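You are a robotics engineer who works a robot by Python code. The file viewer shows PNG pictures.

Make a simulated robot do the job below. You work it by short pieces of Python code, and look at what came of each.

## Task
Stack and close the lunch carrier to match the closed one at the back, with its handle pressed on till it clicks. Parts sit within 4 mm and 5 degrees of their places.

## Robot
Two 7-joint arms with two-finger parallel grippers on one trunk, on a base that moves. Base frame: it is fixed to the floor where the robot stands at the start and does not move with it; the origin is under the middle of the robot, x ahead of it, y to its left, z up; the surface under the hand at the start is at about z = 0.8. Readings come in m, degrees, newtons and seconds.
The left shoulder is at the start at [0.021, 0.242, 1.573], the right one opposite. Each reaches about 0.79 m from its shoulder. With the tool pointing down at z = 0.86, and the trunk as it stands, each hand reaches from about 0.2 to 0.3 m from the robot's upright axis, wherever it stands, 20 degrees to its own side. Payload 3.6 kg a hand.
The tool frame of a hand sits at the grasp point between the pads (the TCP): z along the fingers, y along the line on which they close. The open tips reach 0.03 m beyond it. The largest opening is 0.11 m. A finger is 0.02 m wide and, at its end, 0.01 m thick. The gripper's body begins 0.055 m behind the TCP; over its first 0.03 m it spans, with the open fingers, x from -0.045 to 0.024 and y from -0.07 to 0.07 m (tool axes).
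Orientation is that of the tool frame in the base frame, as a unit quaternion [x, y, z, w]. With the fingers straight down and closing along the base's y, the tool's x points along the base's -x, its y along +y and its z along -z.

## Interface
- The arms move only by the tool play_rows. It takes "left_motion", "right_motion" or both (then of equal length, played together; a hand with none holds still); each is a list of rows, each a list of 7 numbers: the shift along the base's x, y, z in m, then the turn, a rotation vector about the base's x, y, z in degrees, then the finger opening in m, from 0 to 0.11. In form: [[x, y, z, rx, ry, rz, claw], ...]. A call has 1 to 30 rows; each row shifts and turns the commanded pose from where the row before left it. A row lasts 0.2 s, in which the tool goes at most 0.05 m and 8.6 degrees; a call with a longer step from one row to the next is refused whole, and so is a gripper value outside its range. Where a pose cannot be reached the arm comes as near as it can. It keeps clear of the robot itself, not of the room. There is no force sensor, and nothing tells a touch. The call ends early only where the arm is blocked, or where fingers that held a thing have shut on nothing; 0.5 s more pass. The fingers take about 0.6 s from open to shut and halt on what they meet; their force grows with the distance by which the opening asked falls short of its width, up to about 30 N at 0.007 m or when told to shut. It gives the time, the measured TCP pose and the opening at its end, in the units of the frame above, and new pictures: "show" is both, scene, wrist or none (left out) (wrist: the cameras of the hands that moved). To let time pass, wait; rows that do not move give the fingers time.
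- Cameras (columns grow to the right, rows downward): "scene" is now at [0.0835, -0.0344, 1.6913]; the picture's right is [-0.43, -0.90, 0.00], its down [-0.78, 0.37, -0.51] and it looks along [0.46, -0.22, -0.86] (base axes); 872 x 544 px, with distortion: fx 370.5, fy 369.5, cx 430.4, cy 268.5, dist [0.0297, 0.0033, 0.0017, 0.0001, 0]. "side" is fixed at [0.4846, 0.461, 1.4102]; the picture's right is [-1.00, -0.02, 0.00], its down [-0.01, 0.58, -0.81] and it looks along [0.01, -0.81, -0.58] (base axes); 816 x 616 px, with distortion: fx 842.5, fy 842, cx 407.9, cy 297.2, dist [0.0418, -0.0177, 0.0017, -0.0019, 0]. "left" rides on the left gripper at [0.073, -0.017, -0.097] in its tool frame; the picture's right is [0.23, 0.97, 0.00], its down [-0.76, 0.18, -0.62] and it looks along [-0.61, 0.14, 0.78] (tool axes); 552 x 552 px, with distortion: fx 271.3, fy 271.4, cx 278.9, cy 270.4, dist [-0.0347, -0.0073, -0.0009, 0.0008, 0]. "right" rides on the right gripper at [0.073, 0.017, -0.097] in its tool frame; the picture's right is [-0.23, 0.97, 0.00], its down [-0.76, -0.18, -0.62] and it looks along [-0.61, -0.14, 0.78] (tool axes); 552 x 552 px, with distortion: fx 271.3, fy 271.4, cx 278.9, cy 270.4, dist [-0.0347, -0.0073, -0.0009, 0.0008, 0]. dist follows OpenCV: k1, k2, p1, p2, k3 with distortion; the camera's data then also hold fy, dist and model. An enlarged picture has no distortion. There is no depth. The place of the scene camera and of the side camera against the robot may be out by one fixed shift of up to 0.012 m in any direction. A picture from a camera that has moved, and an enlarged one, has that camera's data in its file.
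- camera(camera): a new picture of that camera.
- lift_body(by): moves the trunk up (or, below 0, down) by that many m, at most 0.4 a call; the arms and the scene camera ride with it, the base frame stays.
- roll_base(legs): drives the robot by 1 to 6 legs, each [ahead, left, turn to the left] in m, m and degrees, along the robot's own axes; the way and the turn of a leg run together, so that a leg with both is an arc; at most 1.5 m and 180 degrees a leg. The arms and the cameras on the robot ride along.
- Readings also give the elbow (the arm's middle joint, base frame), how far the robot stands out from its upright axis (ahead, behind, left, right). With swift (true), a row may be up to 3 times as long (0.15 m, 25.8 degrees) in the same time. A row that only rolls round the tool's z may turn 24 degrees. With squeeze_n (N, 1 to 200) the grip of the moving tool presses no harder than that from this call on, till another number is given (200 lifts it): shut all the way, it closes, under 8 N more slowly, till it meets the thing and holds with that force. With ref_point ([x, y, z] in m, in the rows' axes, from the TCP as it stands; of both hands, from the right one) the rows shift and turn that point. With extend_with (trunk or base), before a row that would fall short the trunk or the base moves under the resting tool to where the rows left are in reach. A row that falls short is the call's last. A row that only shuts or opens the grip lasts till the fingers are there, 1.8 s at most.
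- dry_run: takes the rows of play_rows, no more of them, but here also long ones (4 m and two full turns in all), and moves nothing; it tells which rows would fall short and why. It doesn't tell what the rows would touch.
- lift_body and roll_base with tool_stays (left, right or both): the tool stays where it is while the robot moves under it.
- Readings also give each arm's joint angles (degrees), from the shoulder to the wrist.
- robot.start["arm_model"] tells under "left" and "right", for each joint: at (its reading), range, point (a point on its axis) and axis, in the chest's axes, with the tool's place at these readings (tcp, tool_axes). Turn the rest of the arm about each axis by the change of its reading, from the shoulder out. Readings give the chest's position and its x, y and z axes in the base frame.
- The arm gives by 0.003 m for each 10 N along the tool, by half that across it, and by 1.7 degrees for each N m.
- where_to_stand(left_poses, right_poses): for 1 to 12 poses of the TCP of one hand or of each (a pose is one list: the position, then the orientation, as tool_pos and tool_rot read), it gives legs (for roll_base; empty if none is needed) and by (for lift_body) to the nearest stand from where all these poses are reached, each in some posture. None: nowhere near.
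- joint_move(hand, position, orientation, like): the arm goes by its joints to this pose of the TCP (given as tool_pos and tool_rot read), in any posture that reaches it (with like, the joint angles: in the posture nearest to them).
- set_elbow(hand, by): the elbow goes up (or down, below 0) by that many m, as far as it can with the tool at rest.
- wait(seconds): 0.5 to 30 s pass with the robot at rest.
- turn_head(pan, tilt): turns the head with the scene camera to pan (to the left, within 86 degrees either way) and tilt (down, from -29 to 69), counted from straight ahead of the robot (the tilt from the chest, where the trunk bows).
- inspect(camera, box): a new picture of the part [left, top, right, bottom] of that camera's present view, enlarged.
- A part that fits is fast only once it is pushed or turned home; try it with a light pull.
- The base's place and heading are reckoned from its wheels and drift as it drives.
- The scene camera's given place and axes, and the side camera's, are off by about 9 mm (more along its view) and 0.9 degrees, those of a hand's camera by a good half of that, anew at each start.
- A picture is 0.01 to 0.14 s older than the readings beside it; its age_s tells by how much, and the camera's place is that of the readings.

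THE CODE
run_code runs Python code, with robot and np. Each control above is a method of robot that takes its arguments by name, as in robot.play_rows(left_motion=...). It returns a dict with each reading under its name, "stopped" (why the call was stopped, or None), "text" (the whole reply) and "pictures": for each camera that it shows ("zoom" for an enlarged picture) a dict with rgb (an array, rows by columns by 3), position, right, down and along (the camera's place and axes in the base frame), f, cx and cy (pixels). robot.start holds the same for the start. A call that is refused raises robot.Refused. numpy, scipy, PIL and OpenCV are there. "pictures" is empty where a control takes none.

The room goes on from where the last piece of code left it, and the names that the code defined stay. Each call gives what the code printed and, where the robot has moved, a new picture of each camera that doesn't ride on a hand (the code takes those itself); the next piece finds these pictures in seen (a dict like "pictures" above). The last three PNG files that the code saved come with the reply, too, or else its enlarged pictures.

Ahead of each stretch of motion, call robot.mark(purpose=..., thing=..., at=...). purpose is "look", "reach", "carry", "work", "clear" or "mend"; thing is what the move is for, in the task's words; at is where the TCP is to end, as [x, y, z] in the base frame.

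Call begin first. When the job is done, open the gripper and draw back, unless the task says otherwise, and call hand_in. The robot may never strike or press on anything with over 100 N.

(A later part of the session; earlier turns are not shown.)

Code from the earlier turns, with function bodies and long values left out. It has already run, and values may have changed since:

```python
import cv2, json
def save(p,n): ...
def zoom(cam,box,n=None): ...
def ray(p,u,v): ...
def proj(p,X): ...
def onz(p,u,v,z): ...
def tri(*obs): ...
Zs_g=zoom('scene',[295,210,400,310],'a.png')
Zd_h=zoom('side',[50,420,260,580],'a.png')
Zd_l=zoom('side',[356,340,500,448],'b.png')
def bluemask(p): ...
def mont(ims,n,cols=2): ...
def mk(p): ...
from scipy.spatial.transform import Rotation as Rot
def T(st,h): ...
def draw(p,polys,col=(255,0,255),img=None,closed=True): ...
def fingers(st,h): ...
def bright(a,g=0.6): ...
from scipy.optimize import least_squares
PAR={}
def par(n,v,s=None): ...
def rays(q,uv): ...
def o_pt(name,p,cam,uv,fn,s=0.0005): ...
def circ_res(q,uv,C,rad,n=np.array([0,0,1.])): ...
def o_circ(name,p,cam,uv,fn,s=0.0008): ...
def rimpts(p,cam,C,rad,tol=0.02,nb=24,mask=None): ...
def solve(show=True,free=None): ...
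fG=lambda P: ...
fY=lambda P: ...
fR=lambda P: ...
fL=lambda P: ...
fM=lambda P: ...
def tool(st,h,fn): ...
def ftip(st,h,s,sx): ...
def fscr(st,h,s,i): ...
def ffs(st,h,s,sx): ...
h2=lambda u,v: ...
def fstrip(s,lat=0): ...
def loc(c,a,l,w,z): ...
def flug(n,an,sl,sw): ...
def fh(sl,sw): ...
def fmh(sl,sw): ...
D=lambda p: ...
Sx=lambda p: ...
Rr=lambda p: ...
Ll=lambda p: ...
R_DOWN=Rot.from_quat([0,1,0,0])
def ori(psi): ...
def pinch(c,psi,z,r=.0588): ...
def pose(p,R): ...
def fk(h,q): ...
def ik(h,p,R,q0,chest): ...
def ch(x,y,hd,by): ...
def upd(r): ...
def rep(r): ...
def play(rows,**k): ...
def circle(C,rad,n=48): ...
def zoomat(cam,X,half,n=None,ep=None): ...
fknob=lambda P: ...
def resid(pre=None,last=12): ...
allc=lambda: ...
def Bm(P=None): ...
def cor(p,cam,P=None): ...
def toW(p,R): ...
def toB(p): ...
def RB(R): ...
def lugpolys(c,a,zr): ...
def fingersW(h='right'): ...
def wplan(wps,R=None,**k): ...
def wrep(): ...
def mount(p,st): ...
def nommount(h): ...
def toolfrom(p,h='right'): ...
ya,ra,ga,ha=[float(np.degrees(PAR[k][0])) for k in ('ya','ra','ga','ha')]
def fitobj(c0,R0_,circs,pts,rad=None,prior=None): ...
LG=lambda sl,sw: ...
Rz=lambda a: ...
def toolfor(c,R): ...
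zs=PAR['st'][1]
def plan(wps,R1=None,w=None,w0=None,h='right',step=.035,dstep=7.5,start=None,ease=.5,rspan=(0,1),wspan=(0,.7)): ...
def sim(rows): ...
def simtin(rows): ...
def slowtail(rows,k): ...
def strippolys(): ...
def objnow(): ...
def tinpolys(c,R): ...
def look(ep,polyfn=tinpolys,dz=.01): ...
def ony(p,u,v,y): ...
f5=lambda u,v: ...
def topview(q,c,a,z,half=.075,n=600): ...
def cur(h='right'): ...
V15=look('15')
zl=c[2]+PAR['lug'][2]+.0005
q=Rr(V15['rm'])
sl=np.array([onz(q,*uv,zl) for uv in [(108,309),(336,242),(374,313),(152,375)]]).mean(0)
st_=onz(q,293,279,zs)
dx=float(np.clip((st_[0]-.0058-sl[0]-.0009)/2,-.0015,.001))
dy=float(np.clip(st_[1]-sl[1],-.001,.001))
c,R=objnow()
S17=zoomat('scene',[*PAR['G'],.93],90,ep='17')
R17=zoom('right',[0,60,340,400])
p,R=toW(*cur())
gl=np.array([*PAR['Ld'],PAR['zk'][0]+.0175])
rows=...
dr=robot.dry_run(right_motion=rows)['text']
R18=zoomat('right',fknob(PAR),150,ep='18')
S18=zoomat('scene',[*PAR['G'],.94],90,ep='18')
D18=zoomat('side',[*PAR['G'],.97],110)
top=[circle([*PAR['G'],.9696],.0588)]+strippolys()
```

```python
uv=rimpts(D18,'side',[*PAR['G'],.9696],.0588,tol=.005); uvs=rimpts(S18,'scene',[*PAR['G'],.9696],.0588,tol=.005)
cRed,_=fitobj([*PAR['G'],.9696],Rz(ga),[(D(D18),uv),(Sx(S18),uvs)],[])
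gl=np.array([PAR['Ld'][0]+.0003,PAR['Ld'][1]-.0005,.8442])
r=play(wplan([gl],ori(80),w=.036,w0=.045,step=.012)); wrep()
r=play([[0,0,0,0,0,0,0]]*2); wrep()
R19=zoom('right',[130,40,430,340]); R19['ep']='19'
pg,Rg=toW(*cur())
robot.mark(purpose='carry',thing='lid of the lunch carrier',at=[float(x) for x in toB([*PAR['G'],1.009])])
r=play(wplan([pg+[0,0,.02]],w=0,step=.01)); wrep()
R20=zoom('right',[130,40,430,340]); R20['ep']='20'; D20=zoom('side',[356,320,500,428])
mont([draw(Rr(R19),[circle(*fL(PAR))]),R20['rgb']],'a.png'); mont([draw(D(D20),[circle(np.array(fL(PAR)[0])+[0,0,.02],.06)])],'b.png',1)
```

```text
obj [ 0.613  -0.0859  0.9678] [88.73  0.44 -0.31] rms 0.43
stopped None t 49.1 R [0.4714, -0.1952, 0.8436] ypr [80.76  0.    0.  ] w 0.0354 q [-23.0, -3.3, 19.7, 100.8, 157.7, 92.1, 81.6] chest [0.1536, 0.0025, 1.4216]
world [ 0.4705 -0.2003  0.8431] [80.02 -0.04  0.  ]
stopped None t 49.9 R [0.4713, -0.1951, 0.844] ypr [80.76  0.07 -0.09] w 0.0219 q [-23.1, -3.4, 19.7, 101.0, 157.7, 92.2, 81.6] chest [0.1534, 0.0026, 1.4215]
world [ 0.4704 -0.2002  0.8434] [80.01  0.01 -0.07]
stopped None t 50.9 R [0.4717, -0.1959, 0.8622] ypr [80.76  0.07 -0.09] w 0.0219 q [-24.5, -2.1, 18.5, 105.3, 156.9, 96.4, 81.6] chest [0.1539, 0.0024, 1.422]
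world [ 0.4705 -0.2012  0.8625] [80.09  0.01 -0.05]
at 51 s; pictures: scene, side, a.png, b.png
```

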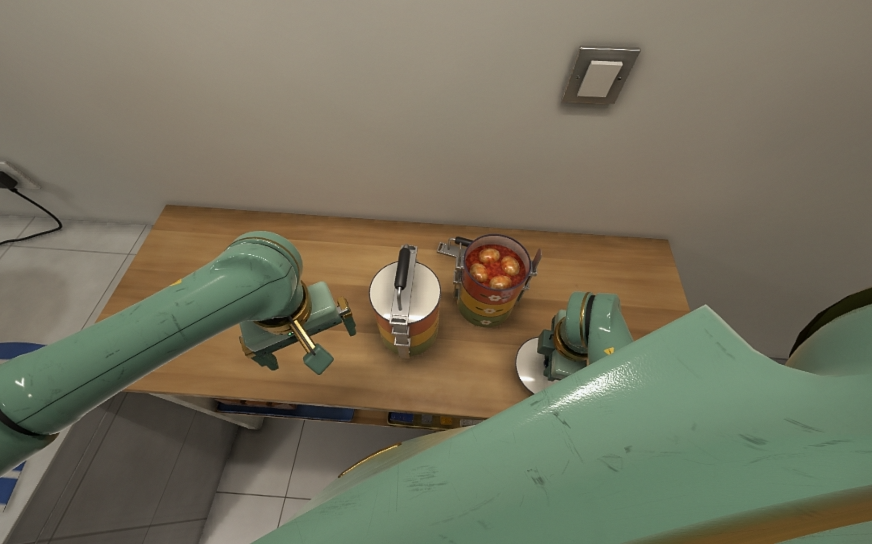

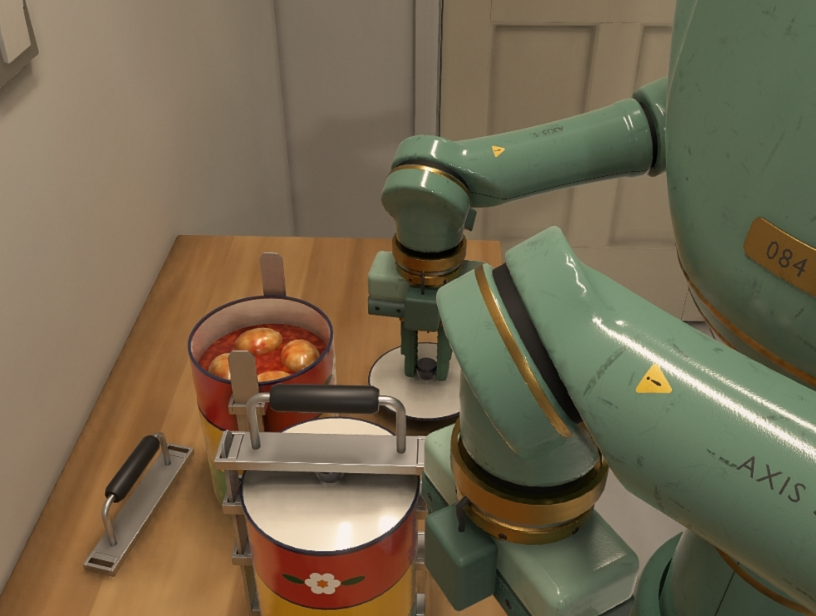

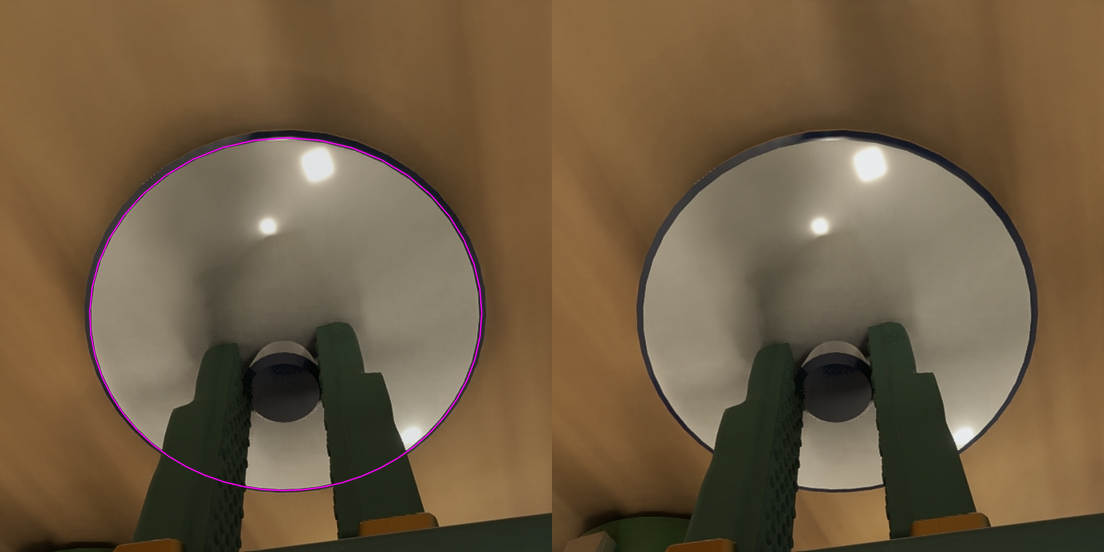

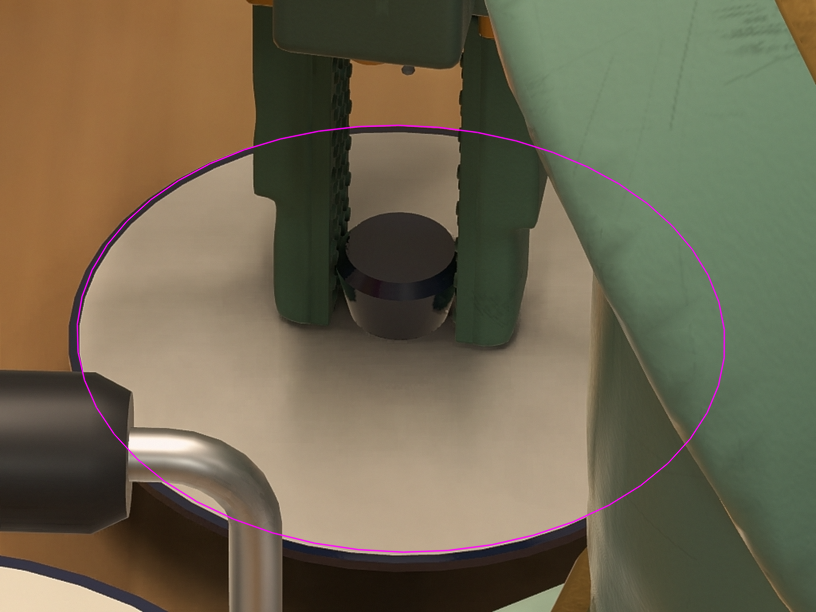

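```python
hold=(np.array([-.0005,0,.037]),R_DOWN.inv())
pe,Re=toolfor([.6112,-.0843,.9725+.014],Rz(80))
rows=wplan([[.476,-.195,.96],[.50,-.165,1.05],[.56,-.11,1.072],pe+[-.008,-.003,.045],pe+[0,0,.028],pe],Re,w=0,step=.03)
dr=robot.dry_run(right_motion=rows)['text']; print(len(rows),dr)
if dr.startswith('every'):
    r=play(slowtail(rows,4)); wrep()
c,R=objnow(); print(c)
R21=zoom('right',[130,40,430,340]); R21['ep']='21'; S21=zoomat('scene',[*PAR['G'],.97],80,ep='21'); D21=zoomat('side',[*PAR['G'],.97],110)
P=[circle(c,.06)]
mont([R21['rgb'],draw(Rr(R21),P+strippolys())],'a.png'); mont([S21['rgb'],draw(D(D21),P+[circle([*PAR['G'],.9696],.0588)])],'b.png')
```

```text
16 every row is in reach
stopped None t 55.5 R [0.6108, -0.0762, 1.023] ypr [80.34  0.07 -0.09] w 0.0219 q [7.0, 18.8, -4.3, 108.6, 141.5, 146.4, 81.6] chest [0.1536, 0.0024, 1.422]
world [ 0.6117 -0.083   1.0232] [79.62  0.04 -0.18]
[ 0.6119 -0.0825  0.9862]
at 56 s; pictures: scene, side, a.png, b.png
```

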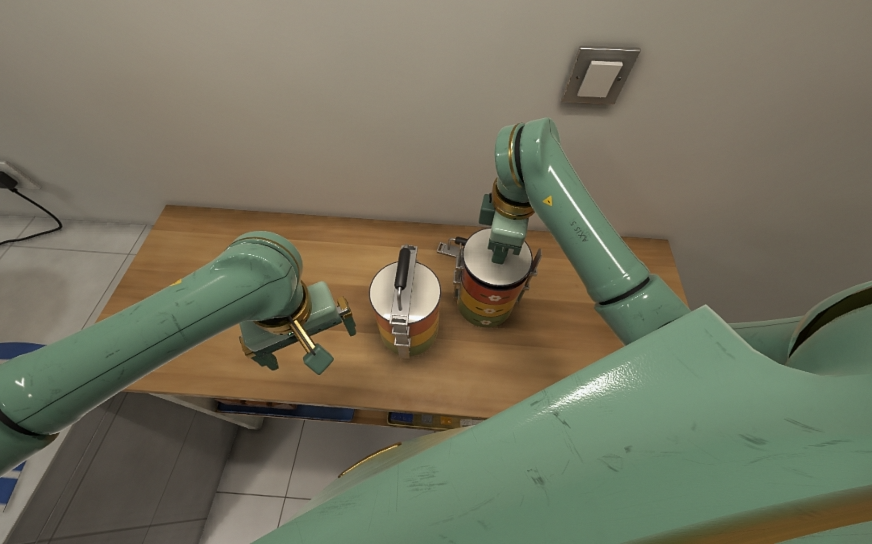

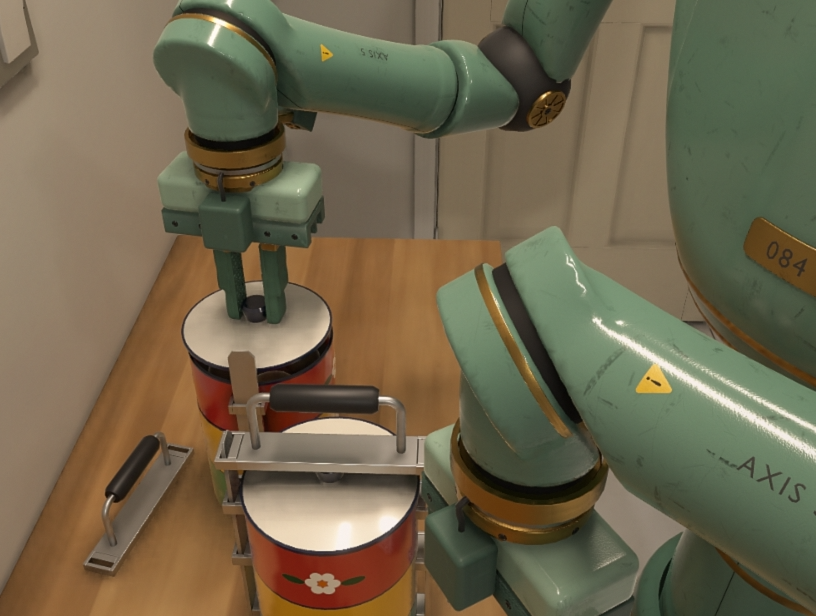

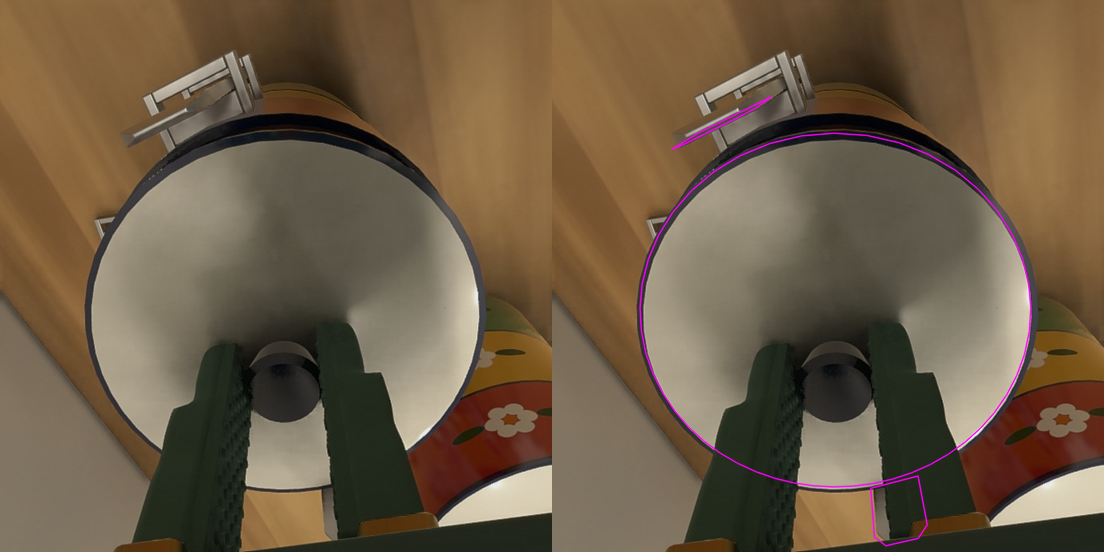

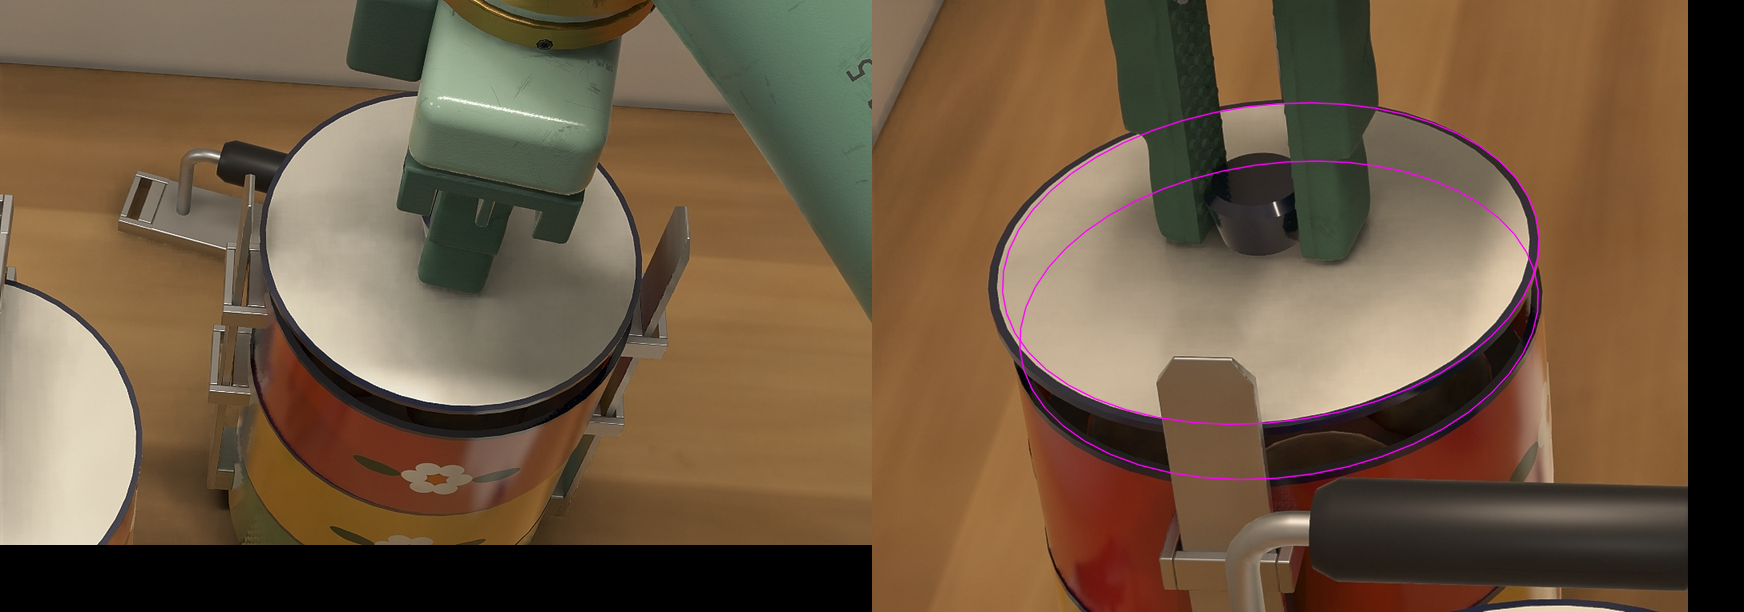

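```python
def darkmask(p): return cv2.GaussianBlur(p['rgb'],(0,0),.8).astype(int).sum(2)<210
def lidedge(q,c,rad=.059):
    out=[]; g=cv2.GaussianBlur(q['rgb'],(0,0),.7).astype(np.float32).sum(2)
    for a in np.linspace(0,2*np.pi,72,endpoint=False):
        rr=np.linspace(rad-.006,rad+.005,56); uv=proj(q,np.array(c)+rr[:,None]*[np.cos(a),np.sin(a),0]).astype(np.float32)
        v=cv2.remap(g,uv[None,:,0],uv[None,:,1],cv2.INTER_LINEAR)[0]
        if v[:8].min()<330 or v.min()>240 or v.min()==0: continue
        k=np.argmax(v<(v[:8].mean()+160)/2); out.append((uv[k]+uv[k-1])/2)
    return np.array(out)
def fitflat(q,uv,c,rad):
    r=least_squares(lambda x:circ_res(q,uv,np.array([x[0],x[1],c[2]]),x[2]),[c[0],c[1],rad],loss='cauchy',f_scale=.0003,x_scale=.01); return r.x
for q,q0,u0 in ((Sx(S21),Sx(S18),uvs),(D(D21),D(D18),uv)):
    print('lid',fitflat(q,lidedge(q,c),c,.059),'red',fitflat(q0,u0,[*PAR['G'],.9696],.0588))
print('hand',fitflat(Rr(R21),lidedge(Rr(R21),c),c,.059),'strip',onz(Rr(R21),146,129,zs))
print('strips scene now',onz(Sx(S21),249,194,zs),onz(Sx(S21),688,226,zs),'before',onz(Sx(S18),286,159,zs),onz(Sx(S18),674,188,zs))
```

```text
lid [ 0.6139 -0.0834  0.0597] red [ 0.6122 -0.0858  0.0592]
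lid [ 0.6135 -0.0825  0.0596] red [ 0.6123 -0.0836  0.0591]
hand [ 0.6119 -0.081   0.06  ] strip [ 0.6118 -0.1515  1.0106]
strips scene now [ 0.6118 -0.0166  1.0106] [ 0.609  -0.1532  1.0106] before [ 0.6124 -0.0169  1.0106] [ 0.6092 -0.1528  1.0106]
at 56 s; pictures: none, as the robot has not moved
```

```python
r=play([[-.0009,-.0015,-.002,0,0,0,0],[-.0004,-.0007,-.003,0,0,0,0],[0,0,-.004,0,0,0,0],[0,0,-.004,0,0,0,0],[0,0,-.002,0,0,0,0]]); wrep()
c,R=objnow(); print(c)
R22=zoom('right',[130,40,430,340]); R22['ep']='22'; S22=zoomat('scene',[*PAR['G'],.97],80,ep='22'); D22=zoomat('side',[*PAR['G'],.97],110)
cc=[*PAR['G'],.9716]
for q in (Sx(S22),D(D22)): print('lid',fitflat(q,lidedge(q,cc),cc,.059))
mont([R22['rgb']],'a.png',1); mont([S22['rgb'],D22['rgb']],'b.png')
```

```text
stopped None t 57.2 R [0.609, -0.0794, 1.0077] ypr [80.34  0.07 -0.09] w 0.0219 q [5.6, 16.1, -2.4, 106.9, 141.4, 142.3, 81.5] chest [0.1536, 0.0023, 1.422]
world [ 0.6091 -0.0856  1.0085] [79.59  0.04 -0.09]
[ 0.6092 -0.0851  0.9715]
lid [ 0.6116 -0.0851  0.0595]
lid [ 0.6117 -0.0832  0.0594]
at 57 s; pictures: scene, side, a.png, b.png
```

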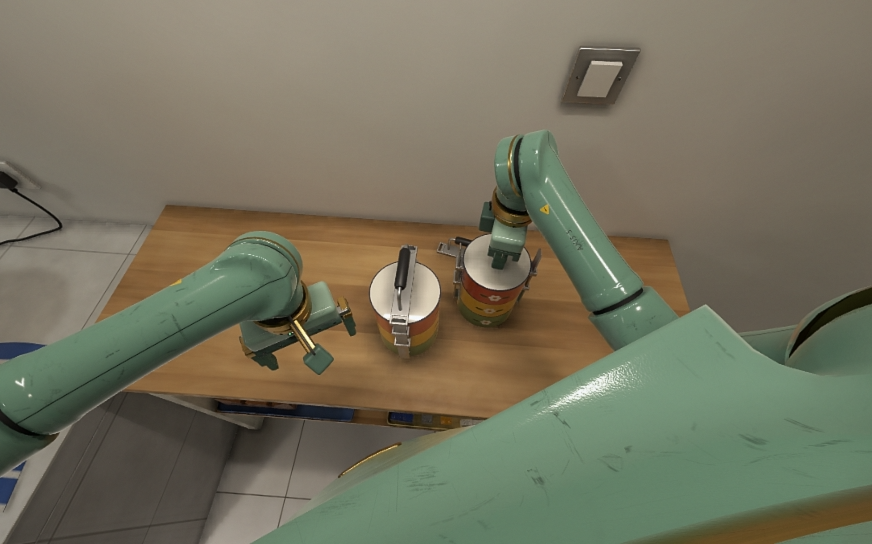

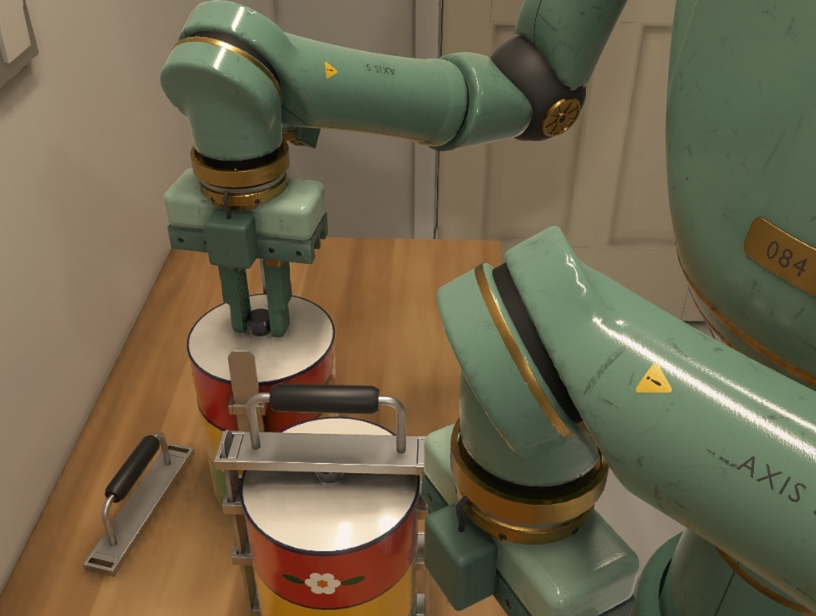

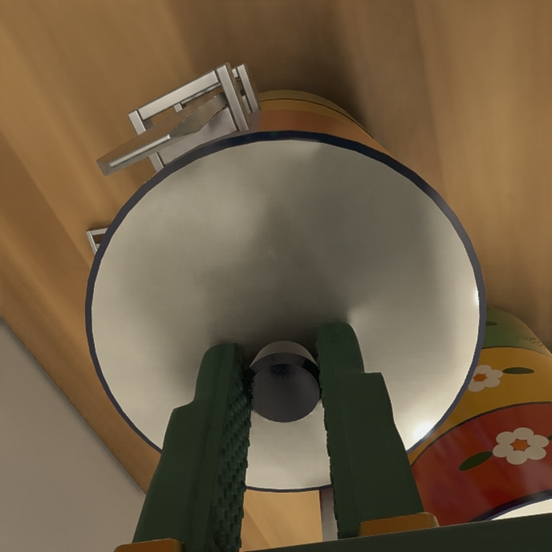

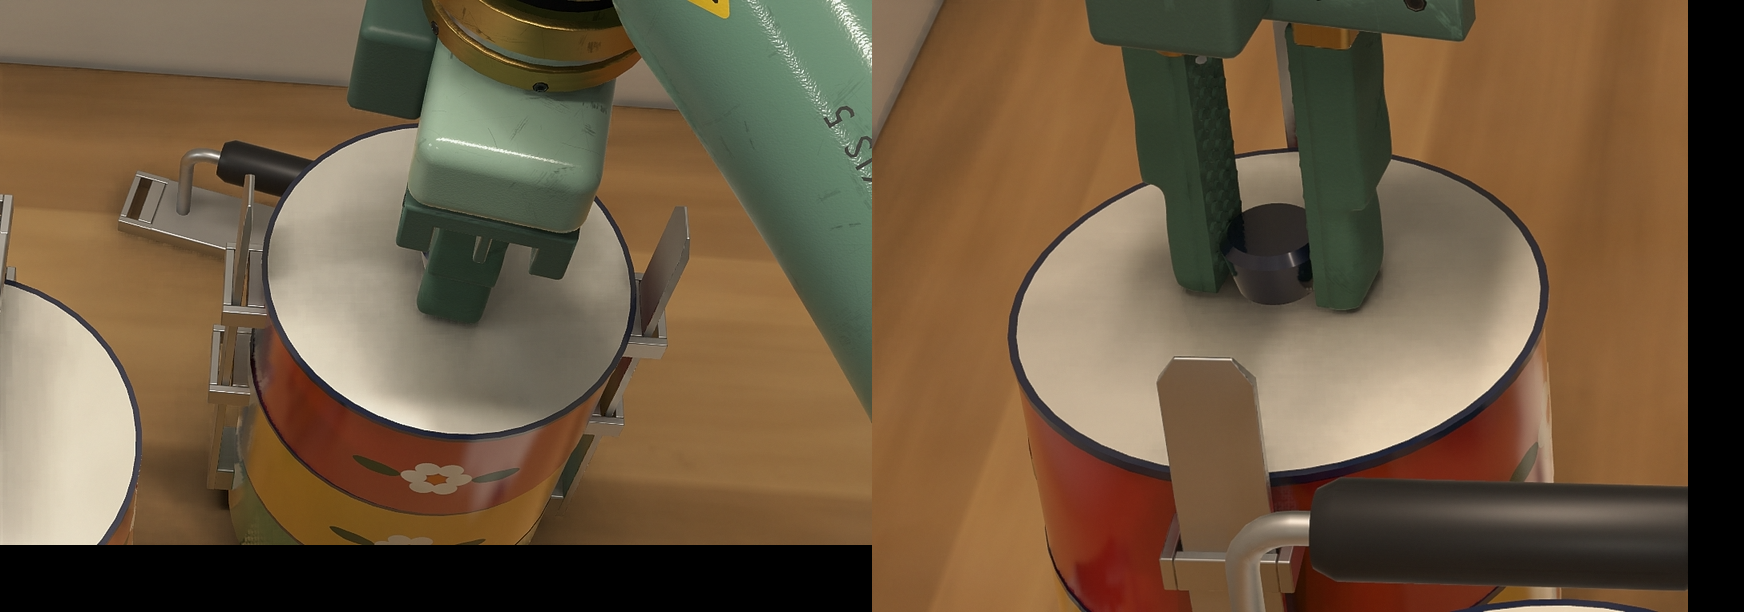

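```python
print(PAR['H'],ha,PAR['hd'])
e1=tri((D(Zd_h),243,293),(Sx(Zs_g),260,187))[0]; e2=tri((D(Zd_h),398,76),(Sx(Zs_g),399,165))[0]; print(e1,e2); zg=(e1[2]+e2[2])/2
al=np.array([np.cos(np.radians(ha)),np.sin(np.radians(ha)),0])
Rh=Rot.from_rotvec(al*3,degrees=True)*ori(ha); zt=Rh.apply([0,0,1]); print('tool z',zt)
gp=np.array([PAR['H'][0]-.0012,PAR['H'][1]-.001,zg])+al*.007
gh=gp-zt*.019; print(gh)
p,R=toW(*cur())
wp=[p+[0,0,.028],p+[.03,.01,.04],[gh[0]-.012,gh[1]-.003,1.03],gh+[0,0,.11],gh+[0,0,.055]]
rows=wplan(wp,Rh,w=.04,step=.025,rspan=(.15,.7))
rows2=wplan(wp+[gh],Rh,w=.04,step=.025,rspan=(.15,.7))
print(len(rows),robot.dry_run(right_motion=rows2)['text'])
for pp,RR in sim(rows2):
    pts=pp+RR.apply([[.01,.031,.03],[.011,.037,0.005],[.024,.056,-.055],[.084,.035,-.088]])
    print(pp,[(round(float(np.linalg.norm(x[:2]-[.611,-.084])-.061),3),round(float(x[2]),3)) for x in pts])
```

```text
[ 0.7299 -0.0464] 75.58474150308191 [0.0734 0.0134 0.8068]
[ 0.7387 -0.0121  0.8527] [ 0.721  -0.079   0.8533]
tool z [-0.0507  0.013  -0.9986]
[ 0.7315 -0.0409  0.872 ]
14 every row is in reach
[ 0.6091 -0.0856  1.0174] [(-0.026, 0.987), (-0.02, 1.012), (0.002, 1.072), (0.032, 1.105)]
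[ 0.6091 -0.0856  1.0321] [(-0.026, 1.002), (-0.02, 1.027), (0.002, 1.087), (0.032, 1.12)]
[ 0.6173 -0.0829  1.0435] [(-0.035, 1.013), (-0.029, 1.038), (-0.006, 1.098), (0.026, 1.132)]
[ 0.6398 -0.0754  1.0485] [(-0.055, 1.019), (-0.05, 1.044), (-0.03, 1.104), (0.01, 1.137)]
[ 0.6604 -0.0674  1.0472] [(-0.04, 1.018), (-0.044, 1.043), (-0.051, 1.103), (-0.002, 1.136)]
[ 0.6826 -0.0583  1.0438] [(-0.016, 1.014), (-0.021, 1.039), (-0.042, 1.1), (-0.007, 1.132)]
[ 0.7028 -0.05    1.0386] [(0.005, 1.009), (0.001, 1.034), (-0.021, 1.095), (-0.002, 1.127)]
[ 0.7171 -0.0446  1.032 ] [(0.02, 1.003), (0.016, 1.028), (-0.006, 1.089), (0.005, 1.121)]
[ 0.7247 -0.0425  1.0199] [(0.028, 0.991), (0.024, 1.016), (0.002, 1.077), (0.011, 1.109)]
[ 0.7301 -0.0412  0.9975] [(0.034, 0.969), (0.029, 0.994), (0.008, 1.055), (0.015, 1.087)]
[ 0.7315 -0.0409  0.9756] [(0.035, 0.947), (0.031, 0.972), (0.01, 1.033), (0.016, 1.065)]
[ 0.7315 -0.0409  0.9552] [(0.035, 0.927), (0.031, 0.952), (0.01, 1.013), (0.016, 1.045)]
[ 0.7315 -0.0409  0.9346] [(0.035, 0.906), (0.031, 0.931), (0.01, 0.992), (0.016, 1.024)]
[ 0.7315 -0.0409  0.914 ] [(0.035, 0.886), (0.031, 0.911), (0.01, 0.972), (0.016, 1.004)]
[ 0.7315 -0.0409  0.8935] [(0.035, 0.865), (0.031, 0.89), (0.01, 0.951), (0.016, 0.983)]
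[ 0.7315 -0.0409  0.8792] [(0.035, 0.851), (0.031, 0.876), (0.01, 0.937), (0.016, 0.969)]
[ 0.7315 -0.0409  0.872 ] [(0.035, 0.844), (0.031, 0.869), (0.01, 0.93), (0.016, 0.962)]
at 57 s; pictures: scene, side
```

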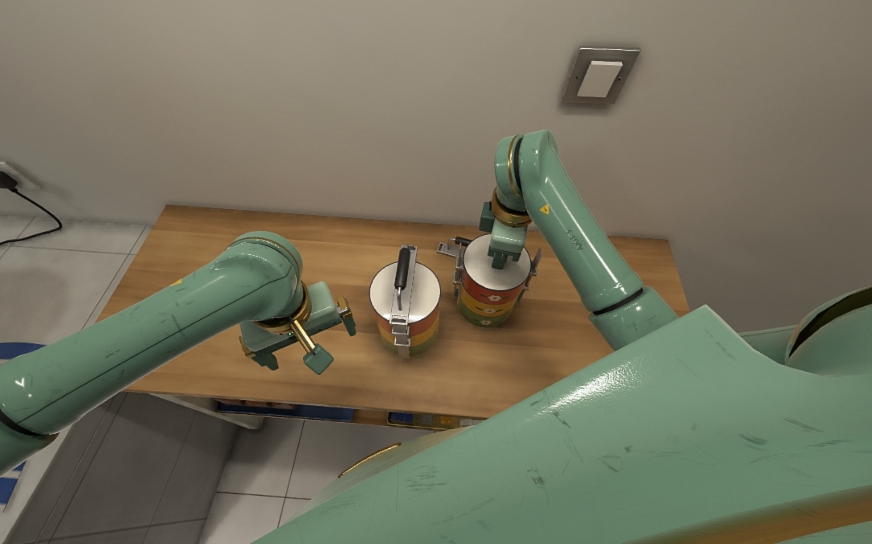

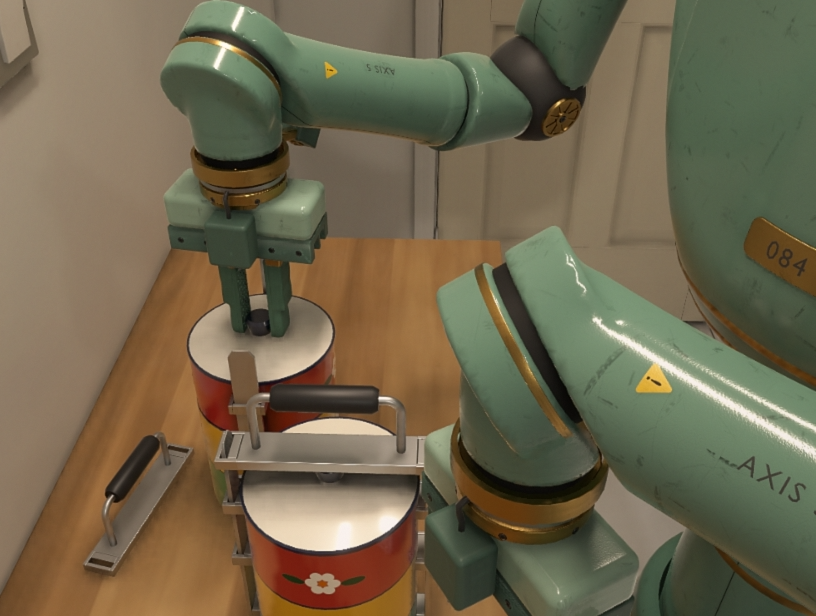

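```python
robot.mark(purpose='clear',thing='lid of the lunch carrier',at=[float(x) for x in toB(p+[0,0,.035])])
r=play([[0,0,0,0,0,0,.04]])
robot.mark(purpose='reach',thing='handle of the lunch carrier',at=[float(x) for x in toB(gh)])
r=play(wplan(wp,Rh,w=.04,step=.025,rspan=(.15,.7))); wrep()
def handlepolys(c,R):
    # origin: centre of the bar's top face
    L,W=PAR['hd'][:2]; hz=zg-PAR['hd'][2]
    o=[np.array([[L,W,0],[L,-W,0],[-L,-W,0],[-L,W,0]]),np.array([[.035,0,hz],[-.035,0,hz]])]
    return [c+R.apply(x) for x in o]
cH=np.array([*PAR['H'],PAR['hd'][2]])
R23=zoom('right',[110,0,450,340]); R23['ep']='23'; D23=zoom('side',[0,250,480,612]); S23=zoomat('scene',[.68,-.06,.97],100,ep='23')
mont([draw(Rr(R23),handlepolys(cH,Rz(ha)))],'a.png',1); mont([draw(D(D23),handlepolys(cH,Rz(ha))+fingersW()),S23['rgb']],'b.png')
```

```text
stopped None t 57.8 R [0.6097, -0.0777, 1.0072] ypr [80.34 -0.01 -0.16] w 0.0399 q [5.5, 15.9, -2.3, 106.9, 141.4, 142.1, 81.6] chest [0.1534, 0.0023, 1.422]
stopped None t 61.2 R [0.7294, -0.0309, 0.9263] ypr [76.52  0.13  3.17] w 0.0399 q [33.6, 2.1, 16.4, 52.1, 141.2, 105.1, 86.2] chest [0.1535, 0.0023, 1.4218]
world [ 0.7309 -0.0395  0.927 ] [75.78  0.13  3.11]
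at 61 s; pictures: scene, side, a.png, b.png
```

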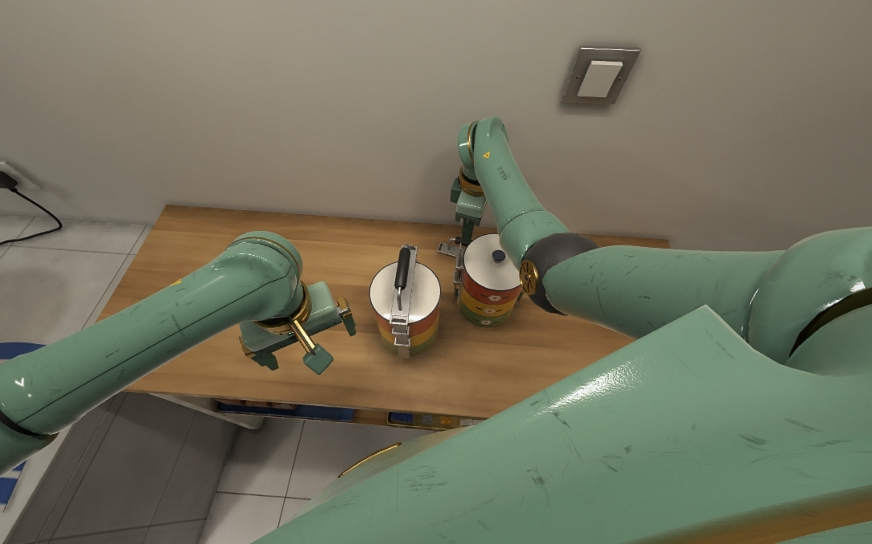

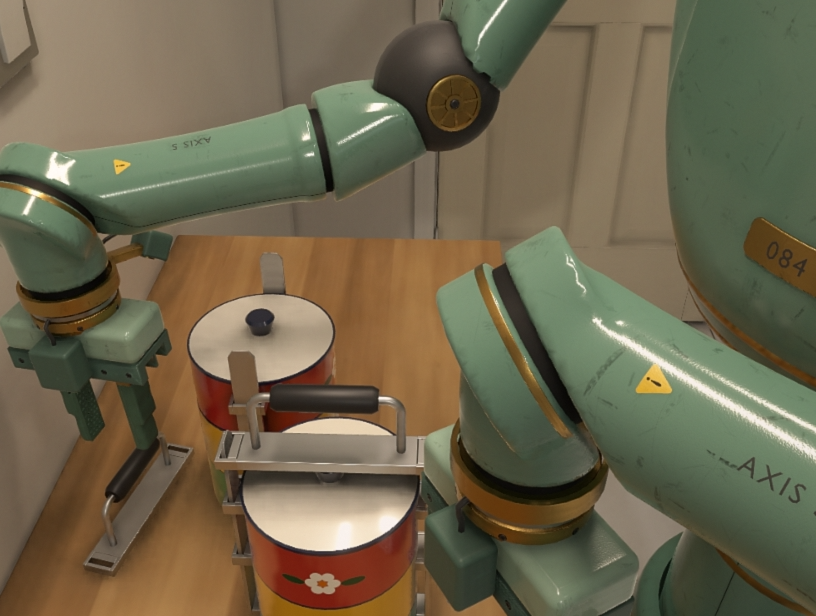

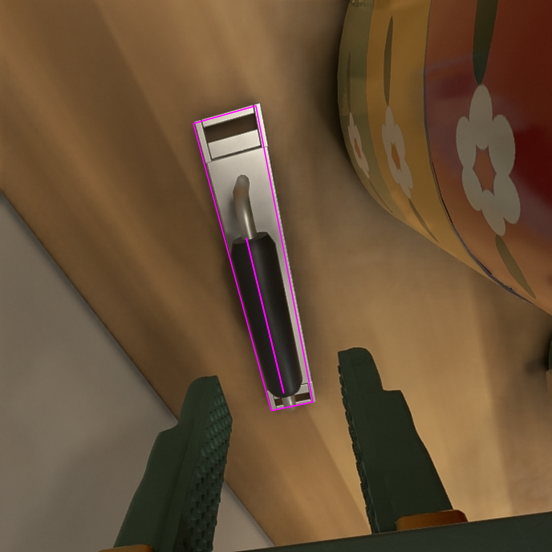

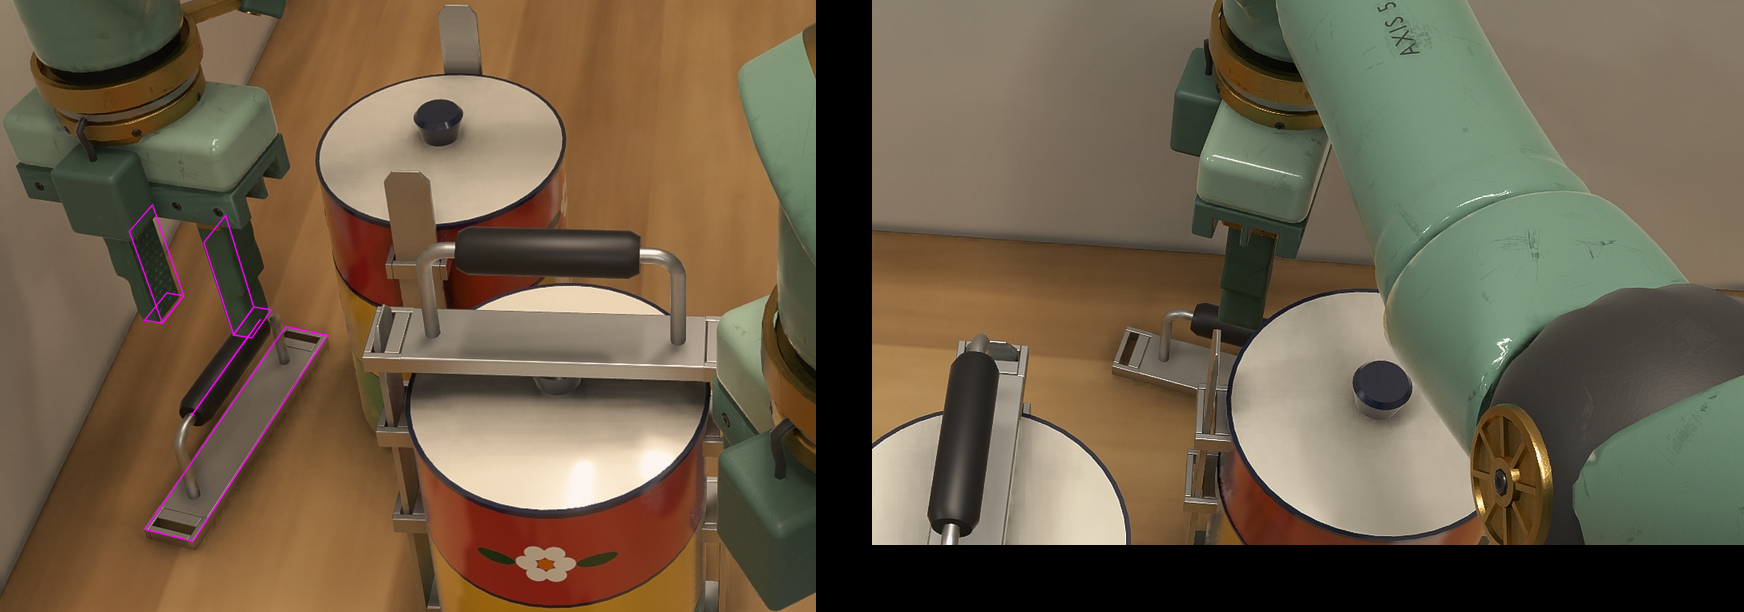

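```python
r=play(wplan([gh+[-.0003,.0006,0]],w=.034,w0=.04,step=.014)); wrep()
R24=zoom('right',[110,0,450,340]); R24['ep']='24'
if r['stopped'] is None:
    r=play([[0,0,0,0,0,0,0]]*3); wrep()
R25=zoom('right',[110,0,450,340]); R25['ep']='25'; D25=zoom('side',[0,320,360,592])
mont([draw(Rr(R24),handlepolys(cH,Rz(ha))),R25['rgb']],'a.png',2); mont([draw(D(D25),handlepolys(cH,Rz(ha)))],'b.png',1)
```

```text
stopped None t 62.6 R [0.7292, -0.0331, 0.8714] ypr [76.52  0.06  3.26] w 0.0347 q [41.0, 3.4, 22.8, 27.7, 144.8, 82.5, 94.8] chest [0.1538, 0.0025, 1.4218]
world [ 0.731  -0.0416  0.8713] [75.77  0.14  3.25]
stopped None t 63.5 R [0.7295, -0.033, 0.8718] ypr [76.52  0.06  3.26] w 0.017 q [41.1, 3.5, 22.8, 27.5, 144.8, 82.5, 94.9] chest [0.1537, 0.0024, 1.4218]
world [ 0.7313 -0.0415  0.8717] [75.76  0.14  3.26]
at 64 s; pictures: scene, side, a.png, b.png
```

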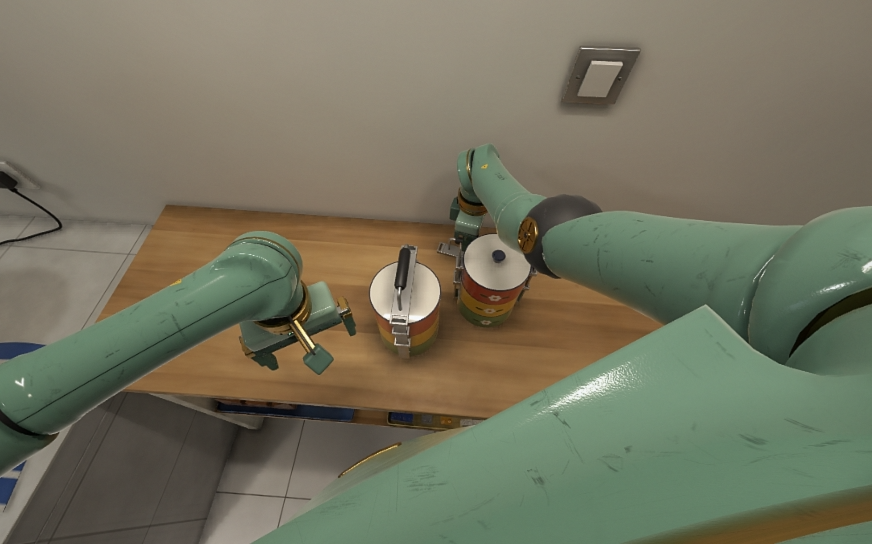

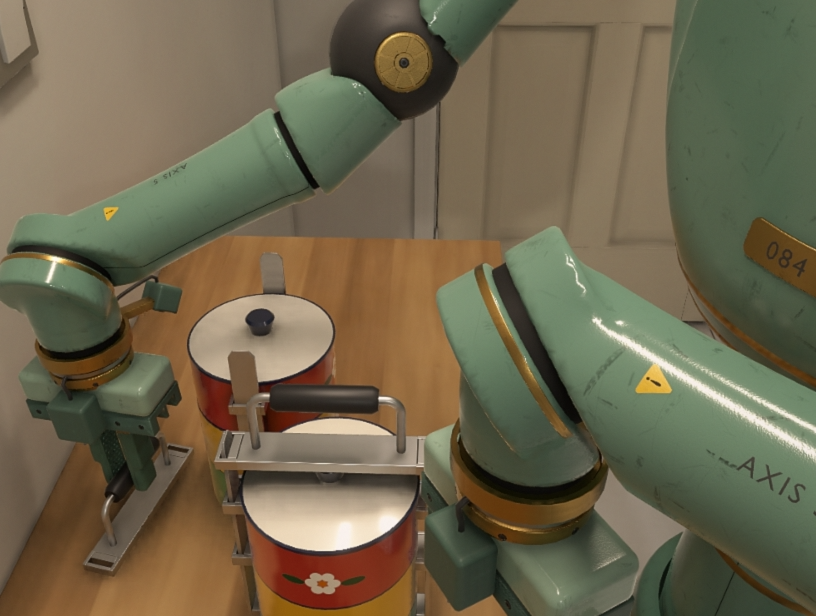

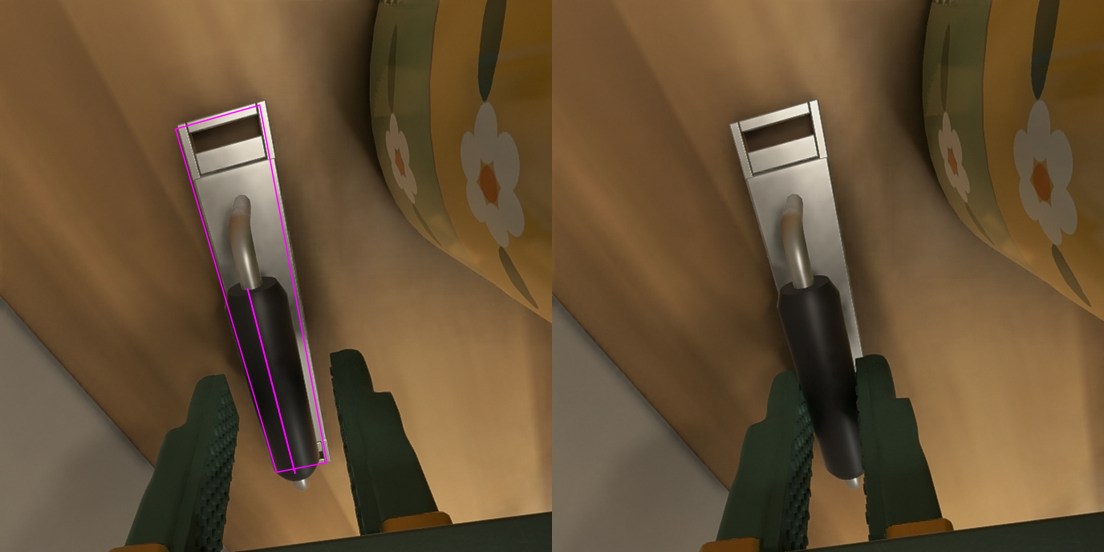

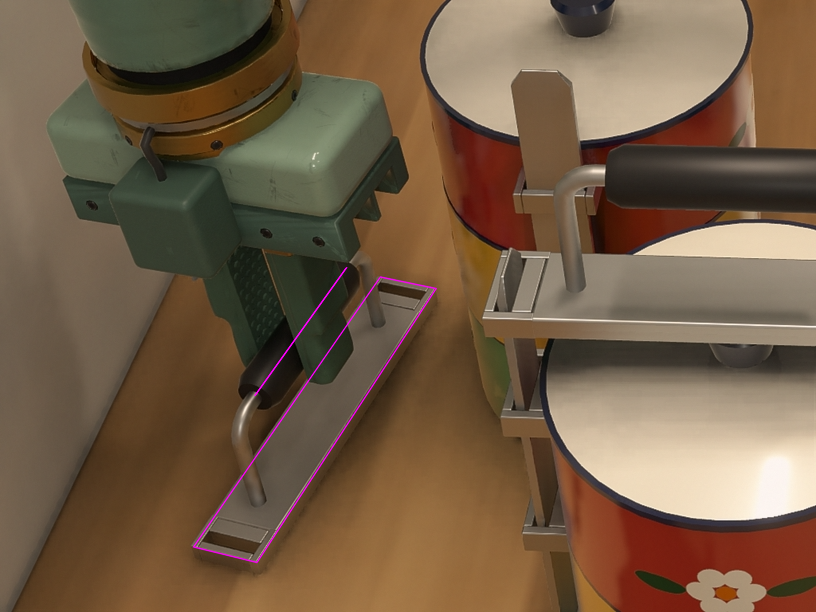

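```python
tp,tR=toW(*cur())
q=Rr(R25); a_,b_=onz(q,178,125,PAR['hd'][2]),onz(q,265,100,PAR['hd'][2]); ce=(a_+b_)/2+al*PAR['hd'][0]
tp2,tR2=toW(*toolfrom(R25)); print(ce,cH)
hold=(tR2.inv().apply(ce-tp2),tR.inv()*Rz(ha)); print(hold[0])
pe,Re=toolfor([.6105,-.0843,zs+.008+.009],Rz(ga)); print(pe)
rows=wplan([tp+[0,0,.08],tp+[-.001,0,.15],[.70,-.053,1.09],[.65,-.068,1.101],pe+[.008,.002,.006],pe],Re,w=0,step=.028,rspan=(.42,.92))
dr=robot.dry_run(right_motion=rows)['text']; print(len(rows),dr)
ok=True
for pp,RR in sim(rows):
    P=handlepolys(pp+RR.apply(hold[0]),RR*hold[1])[0]; E=np.linspace(P[0],P[3],20); d=np.linalg.norm(E[:,:2]-[.611,-.084],axis=1).min()-.061; zb=P[:,2].min()-.008
    print(round(d,3),round(zb,3),end=' | '); ok&=(d>.015 or zb>1.005)
if dr.startswith('every') and ok:
    robot.mark(purpose='carry',thing='handle of the lunch carrier',at=[float(x) for x in toB(pe-[0,0,.02])])
    r=play(rows); wrep()
    V26=look('26',handlepolys)
```

```text
[ 0.7286 -0.0466  0.8068] [ 0.7299 -0.0464  0.8068]
[ 0.0051 -0.0024  0.0648]
[ 0.6119 -0.0791  1.0924]
15 every row is in reach
0.03 0.807 | 0.03 0.825 | 0.03 0.849 | 0.03 0.874 | 0.03 0.898 | 0.03 0.923 | 0.031 0.947 | 0.029 0.973 | 0.022 0.998 | 0.011 1.016 | -0.006 1.023 | -0.029 1.028 | -0.052 1.028 | -0.053 1.025 | -0.047 1.02 | stopped None t 66.8 R [0.6078, -0.0718, 1.0953] ypr [89.84  0.09  2.84] w 0.017 q [16.6, 33.7, -14.5, 114.6, 148.9, 164.4, 75.3] chest [0.1539, 0.002, 1.4218]
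world [ 0.6093 -0.0789  1.095 ] [88.99  0.06  2.81]
held [ 0.6084 -0.084   1.0301] [88.81 -0.08 -0.45] G [ 0.6117 -0.0827] 88.73
at 67 s; pictures: scene, side, a.png, b.png
```

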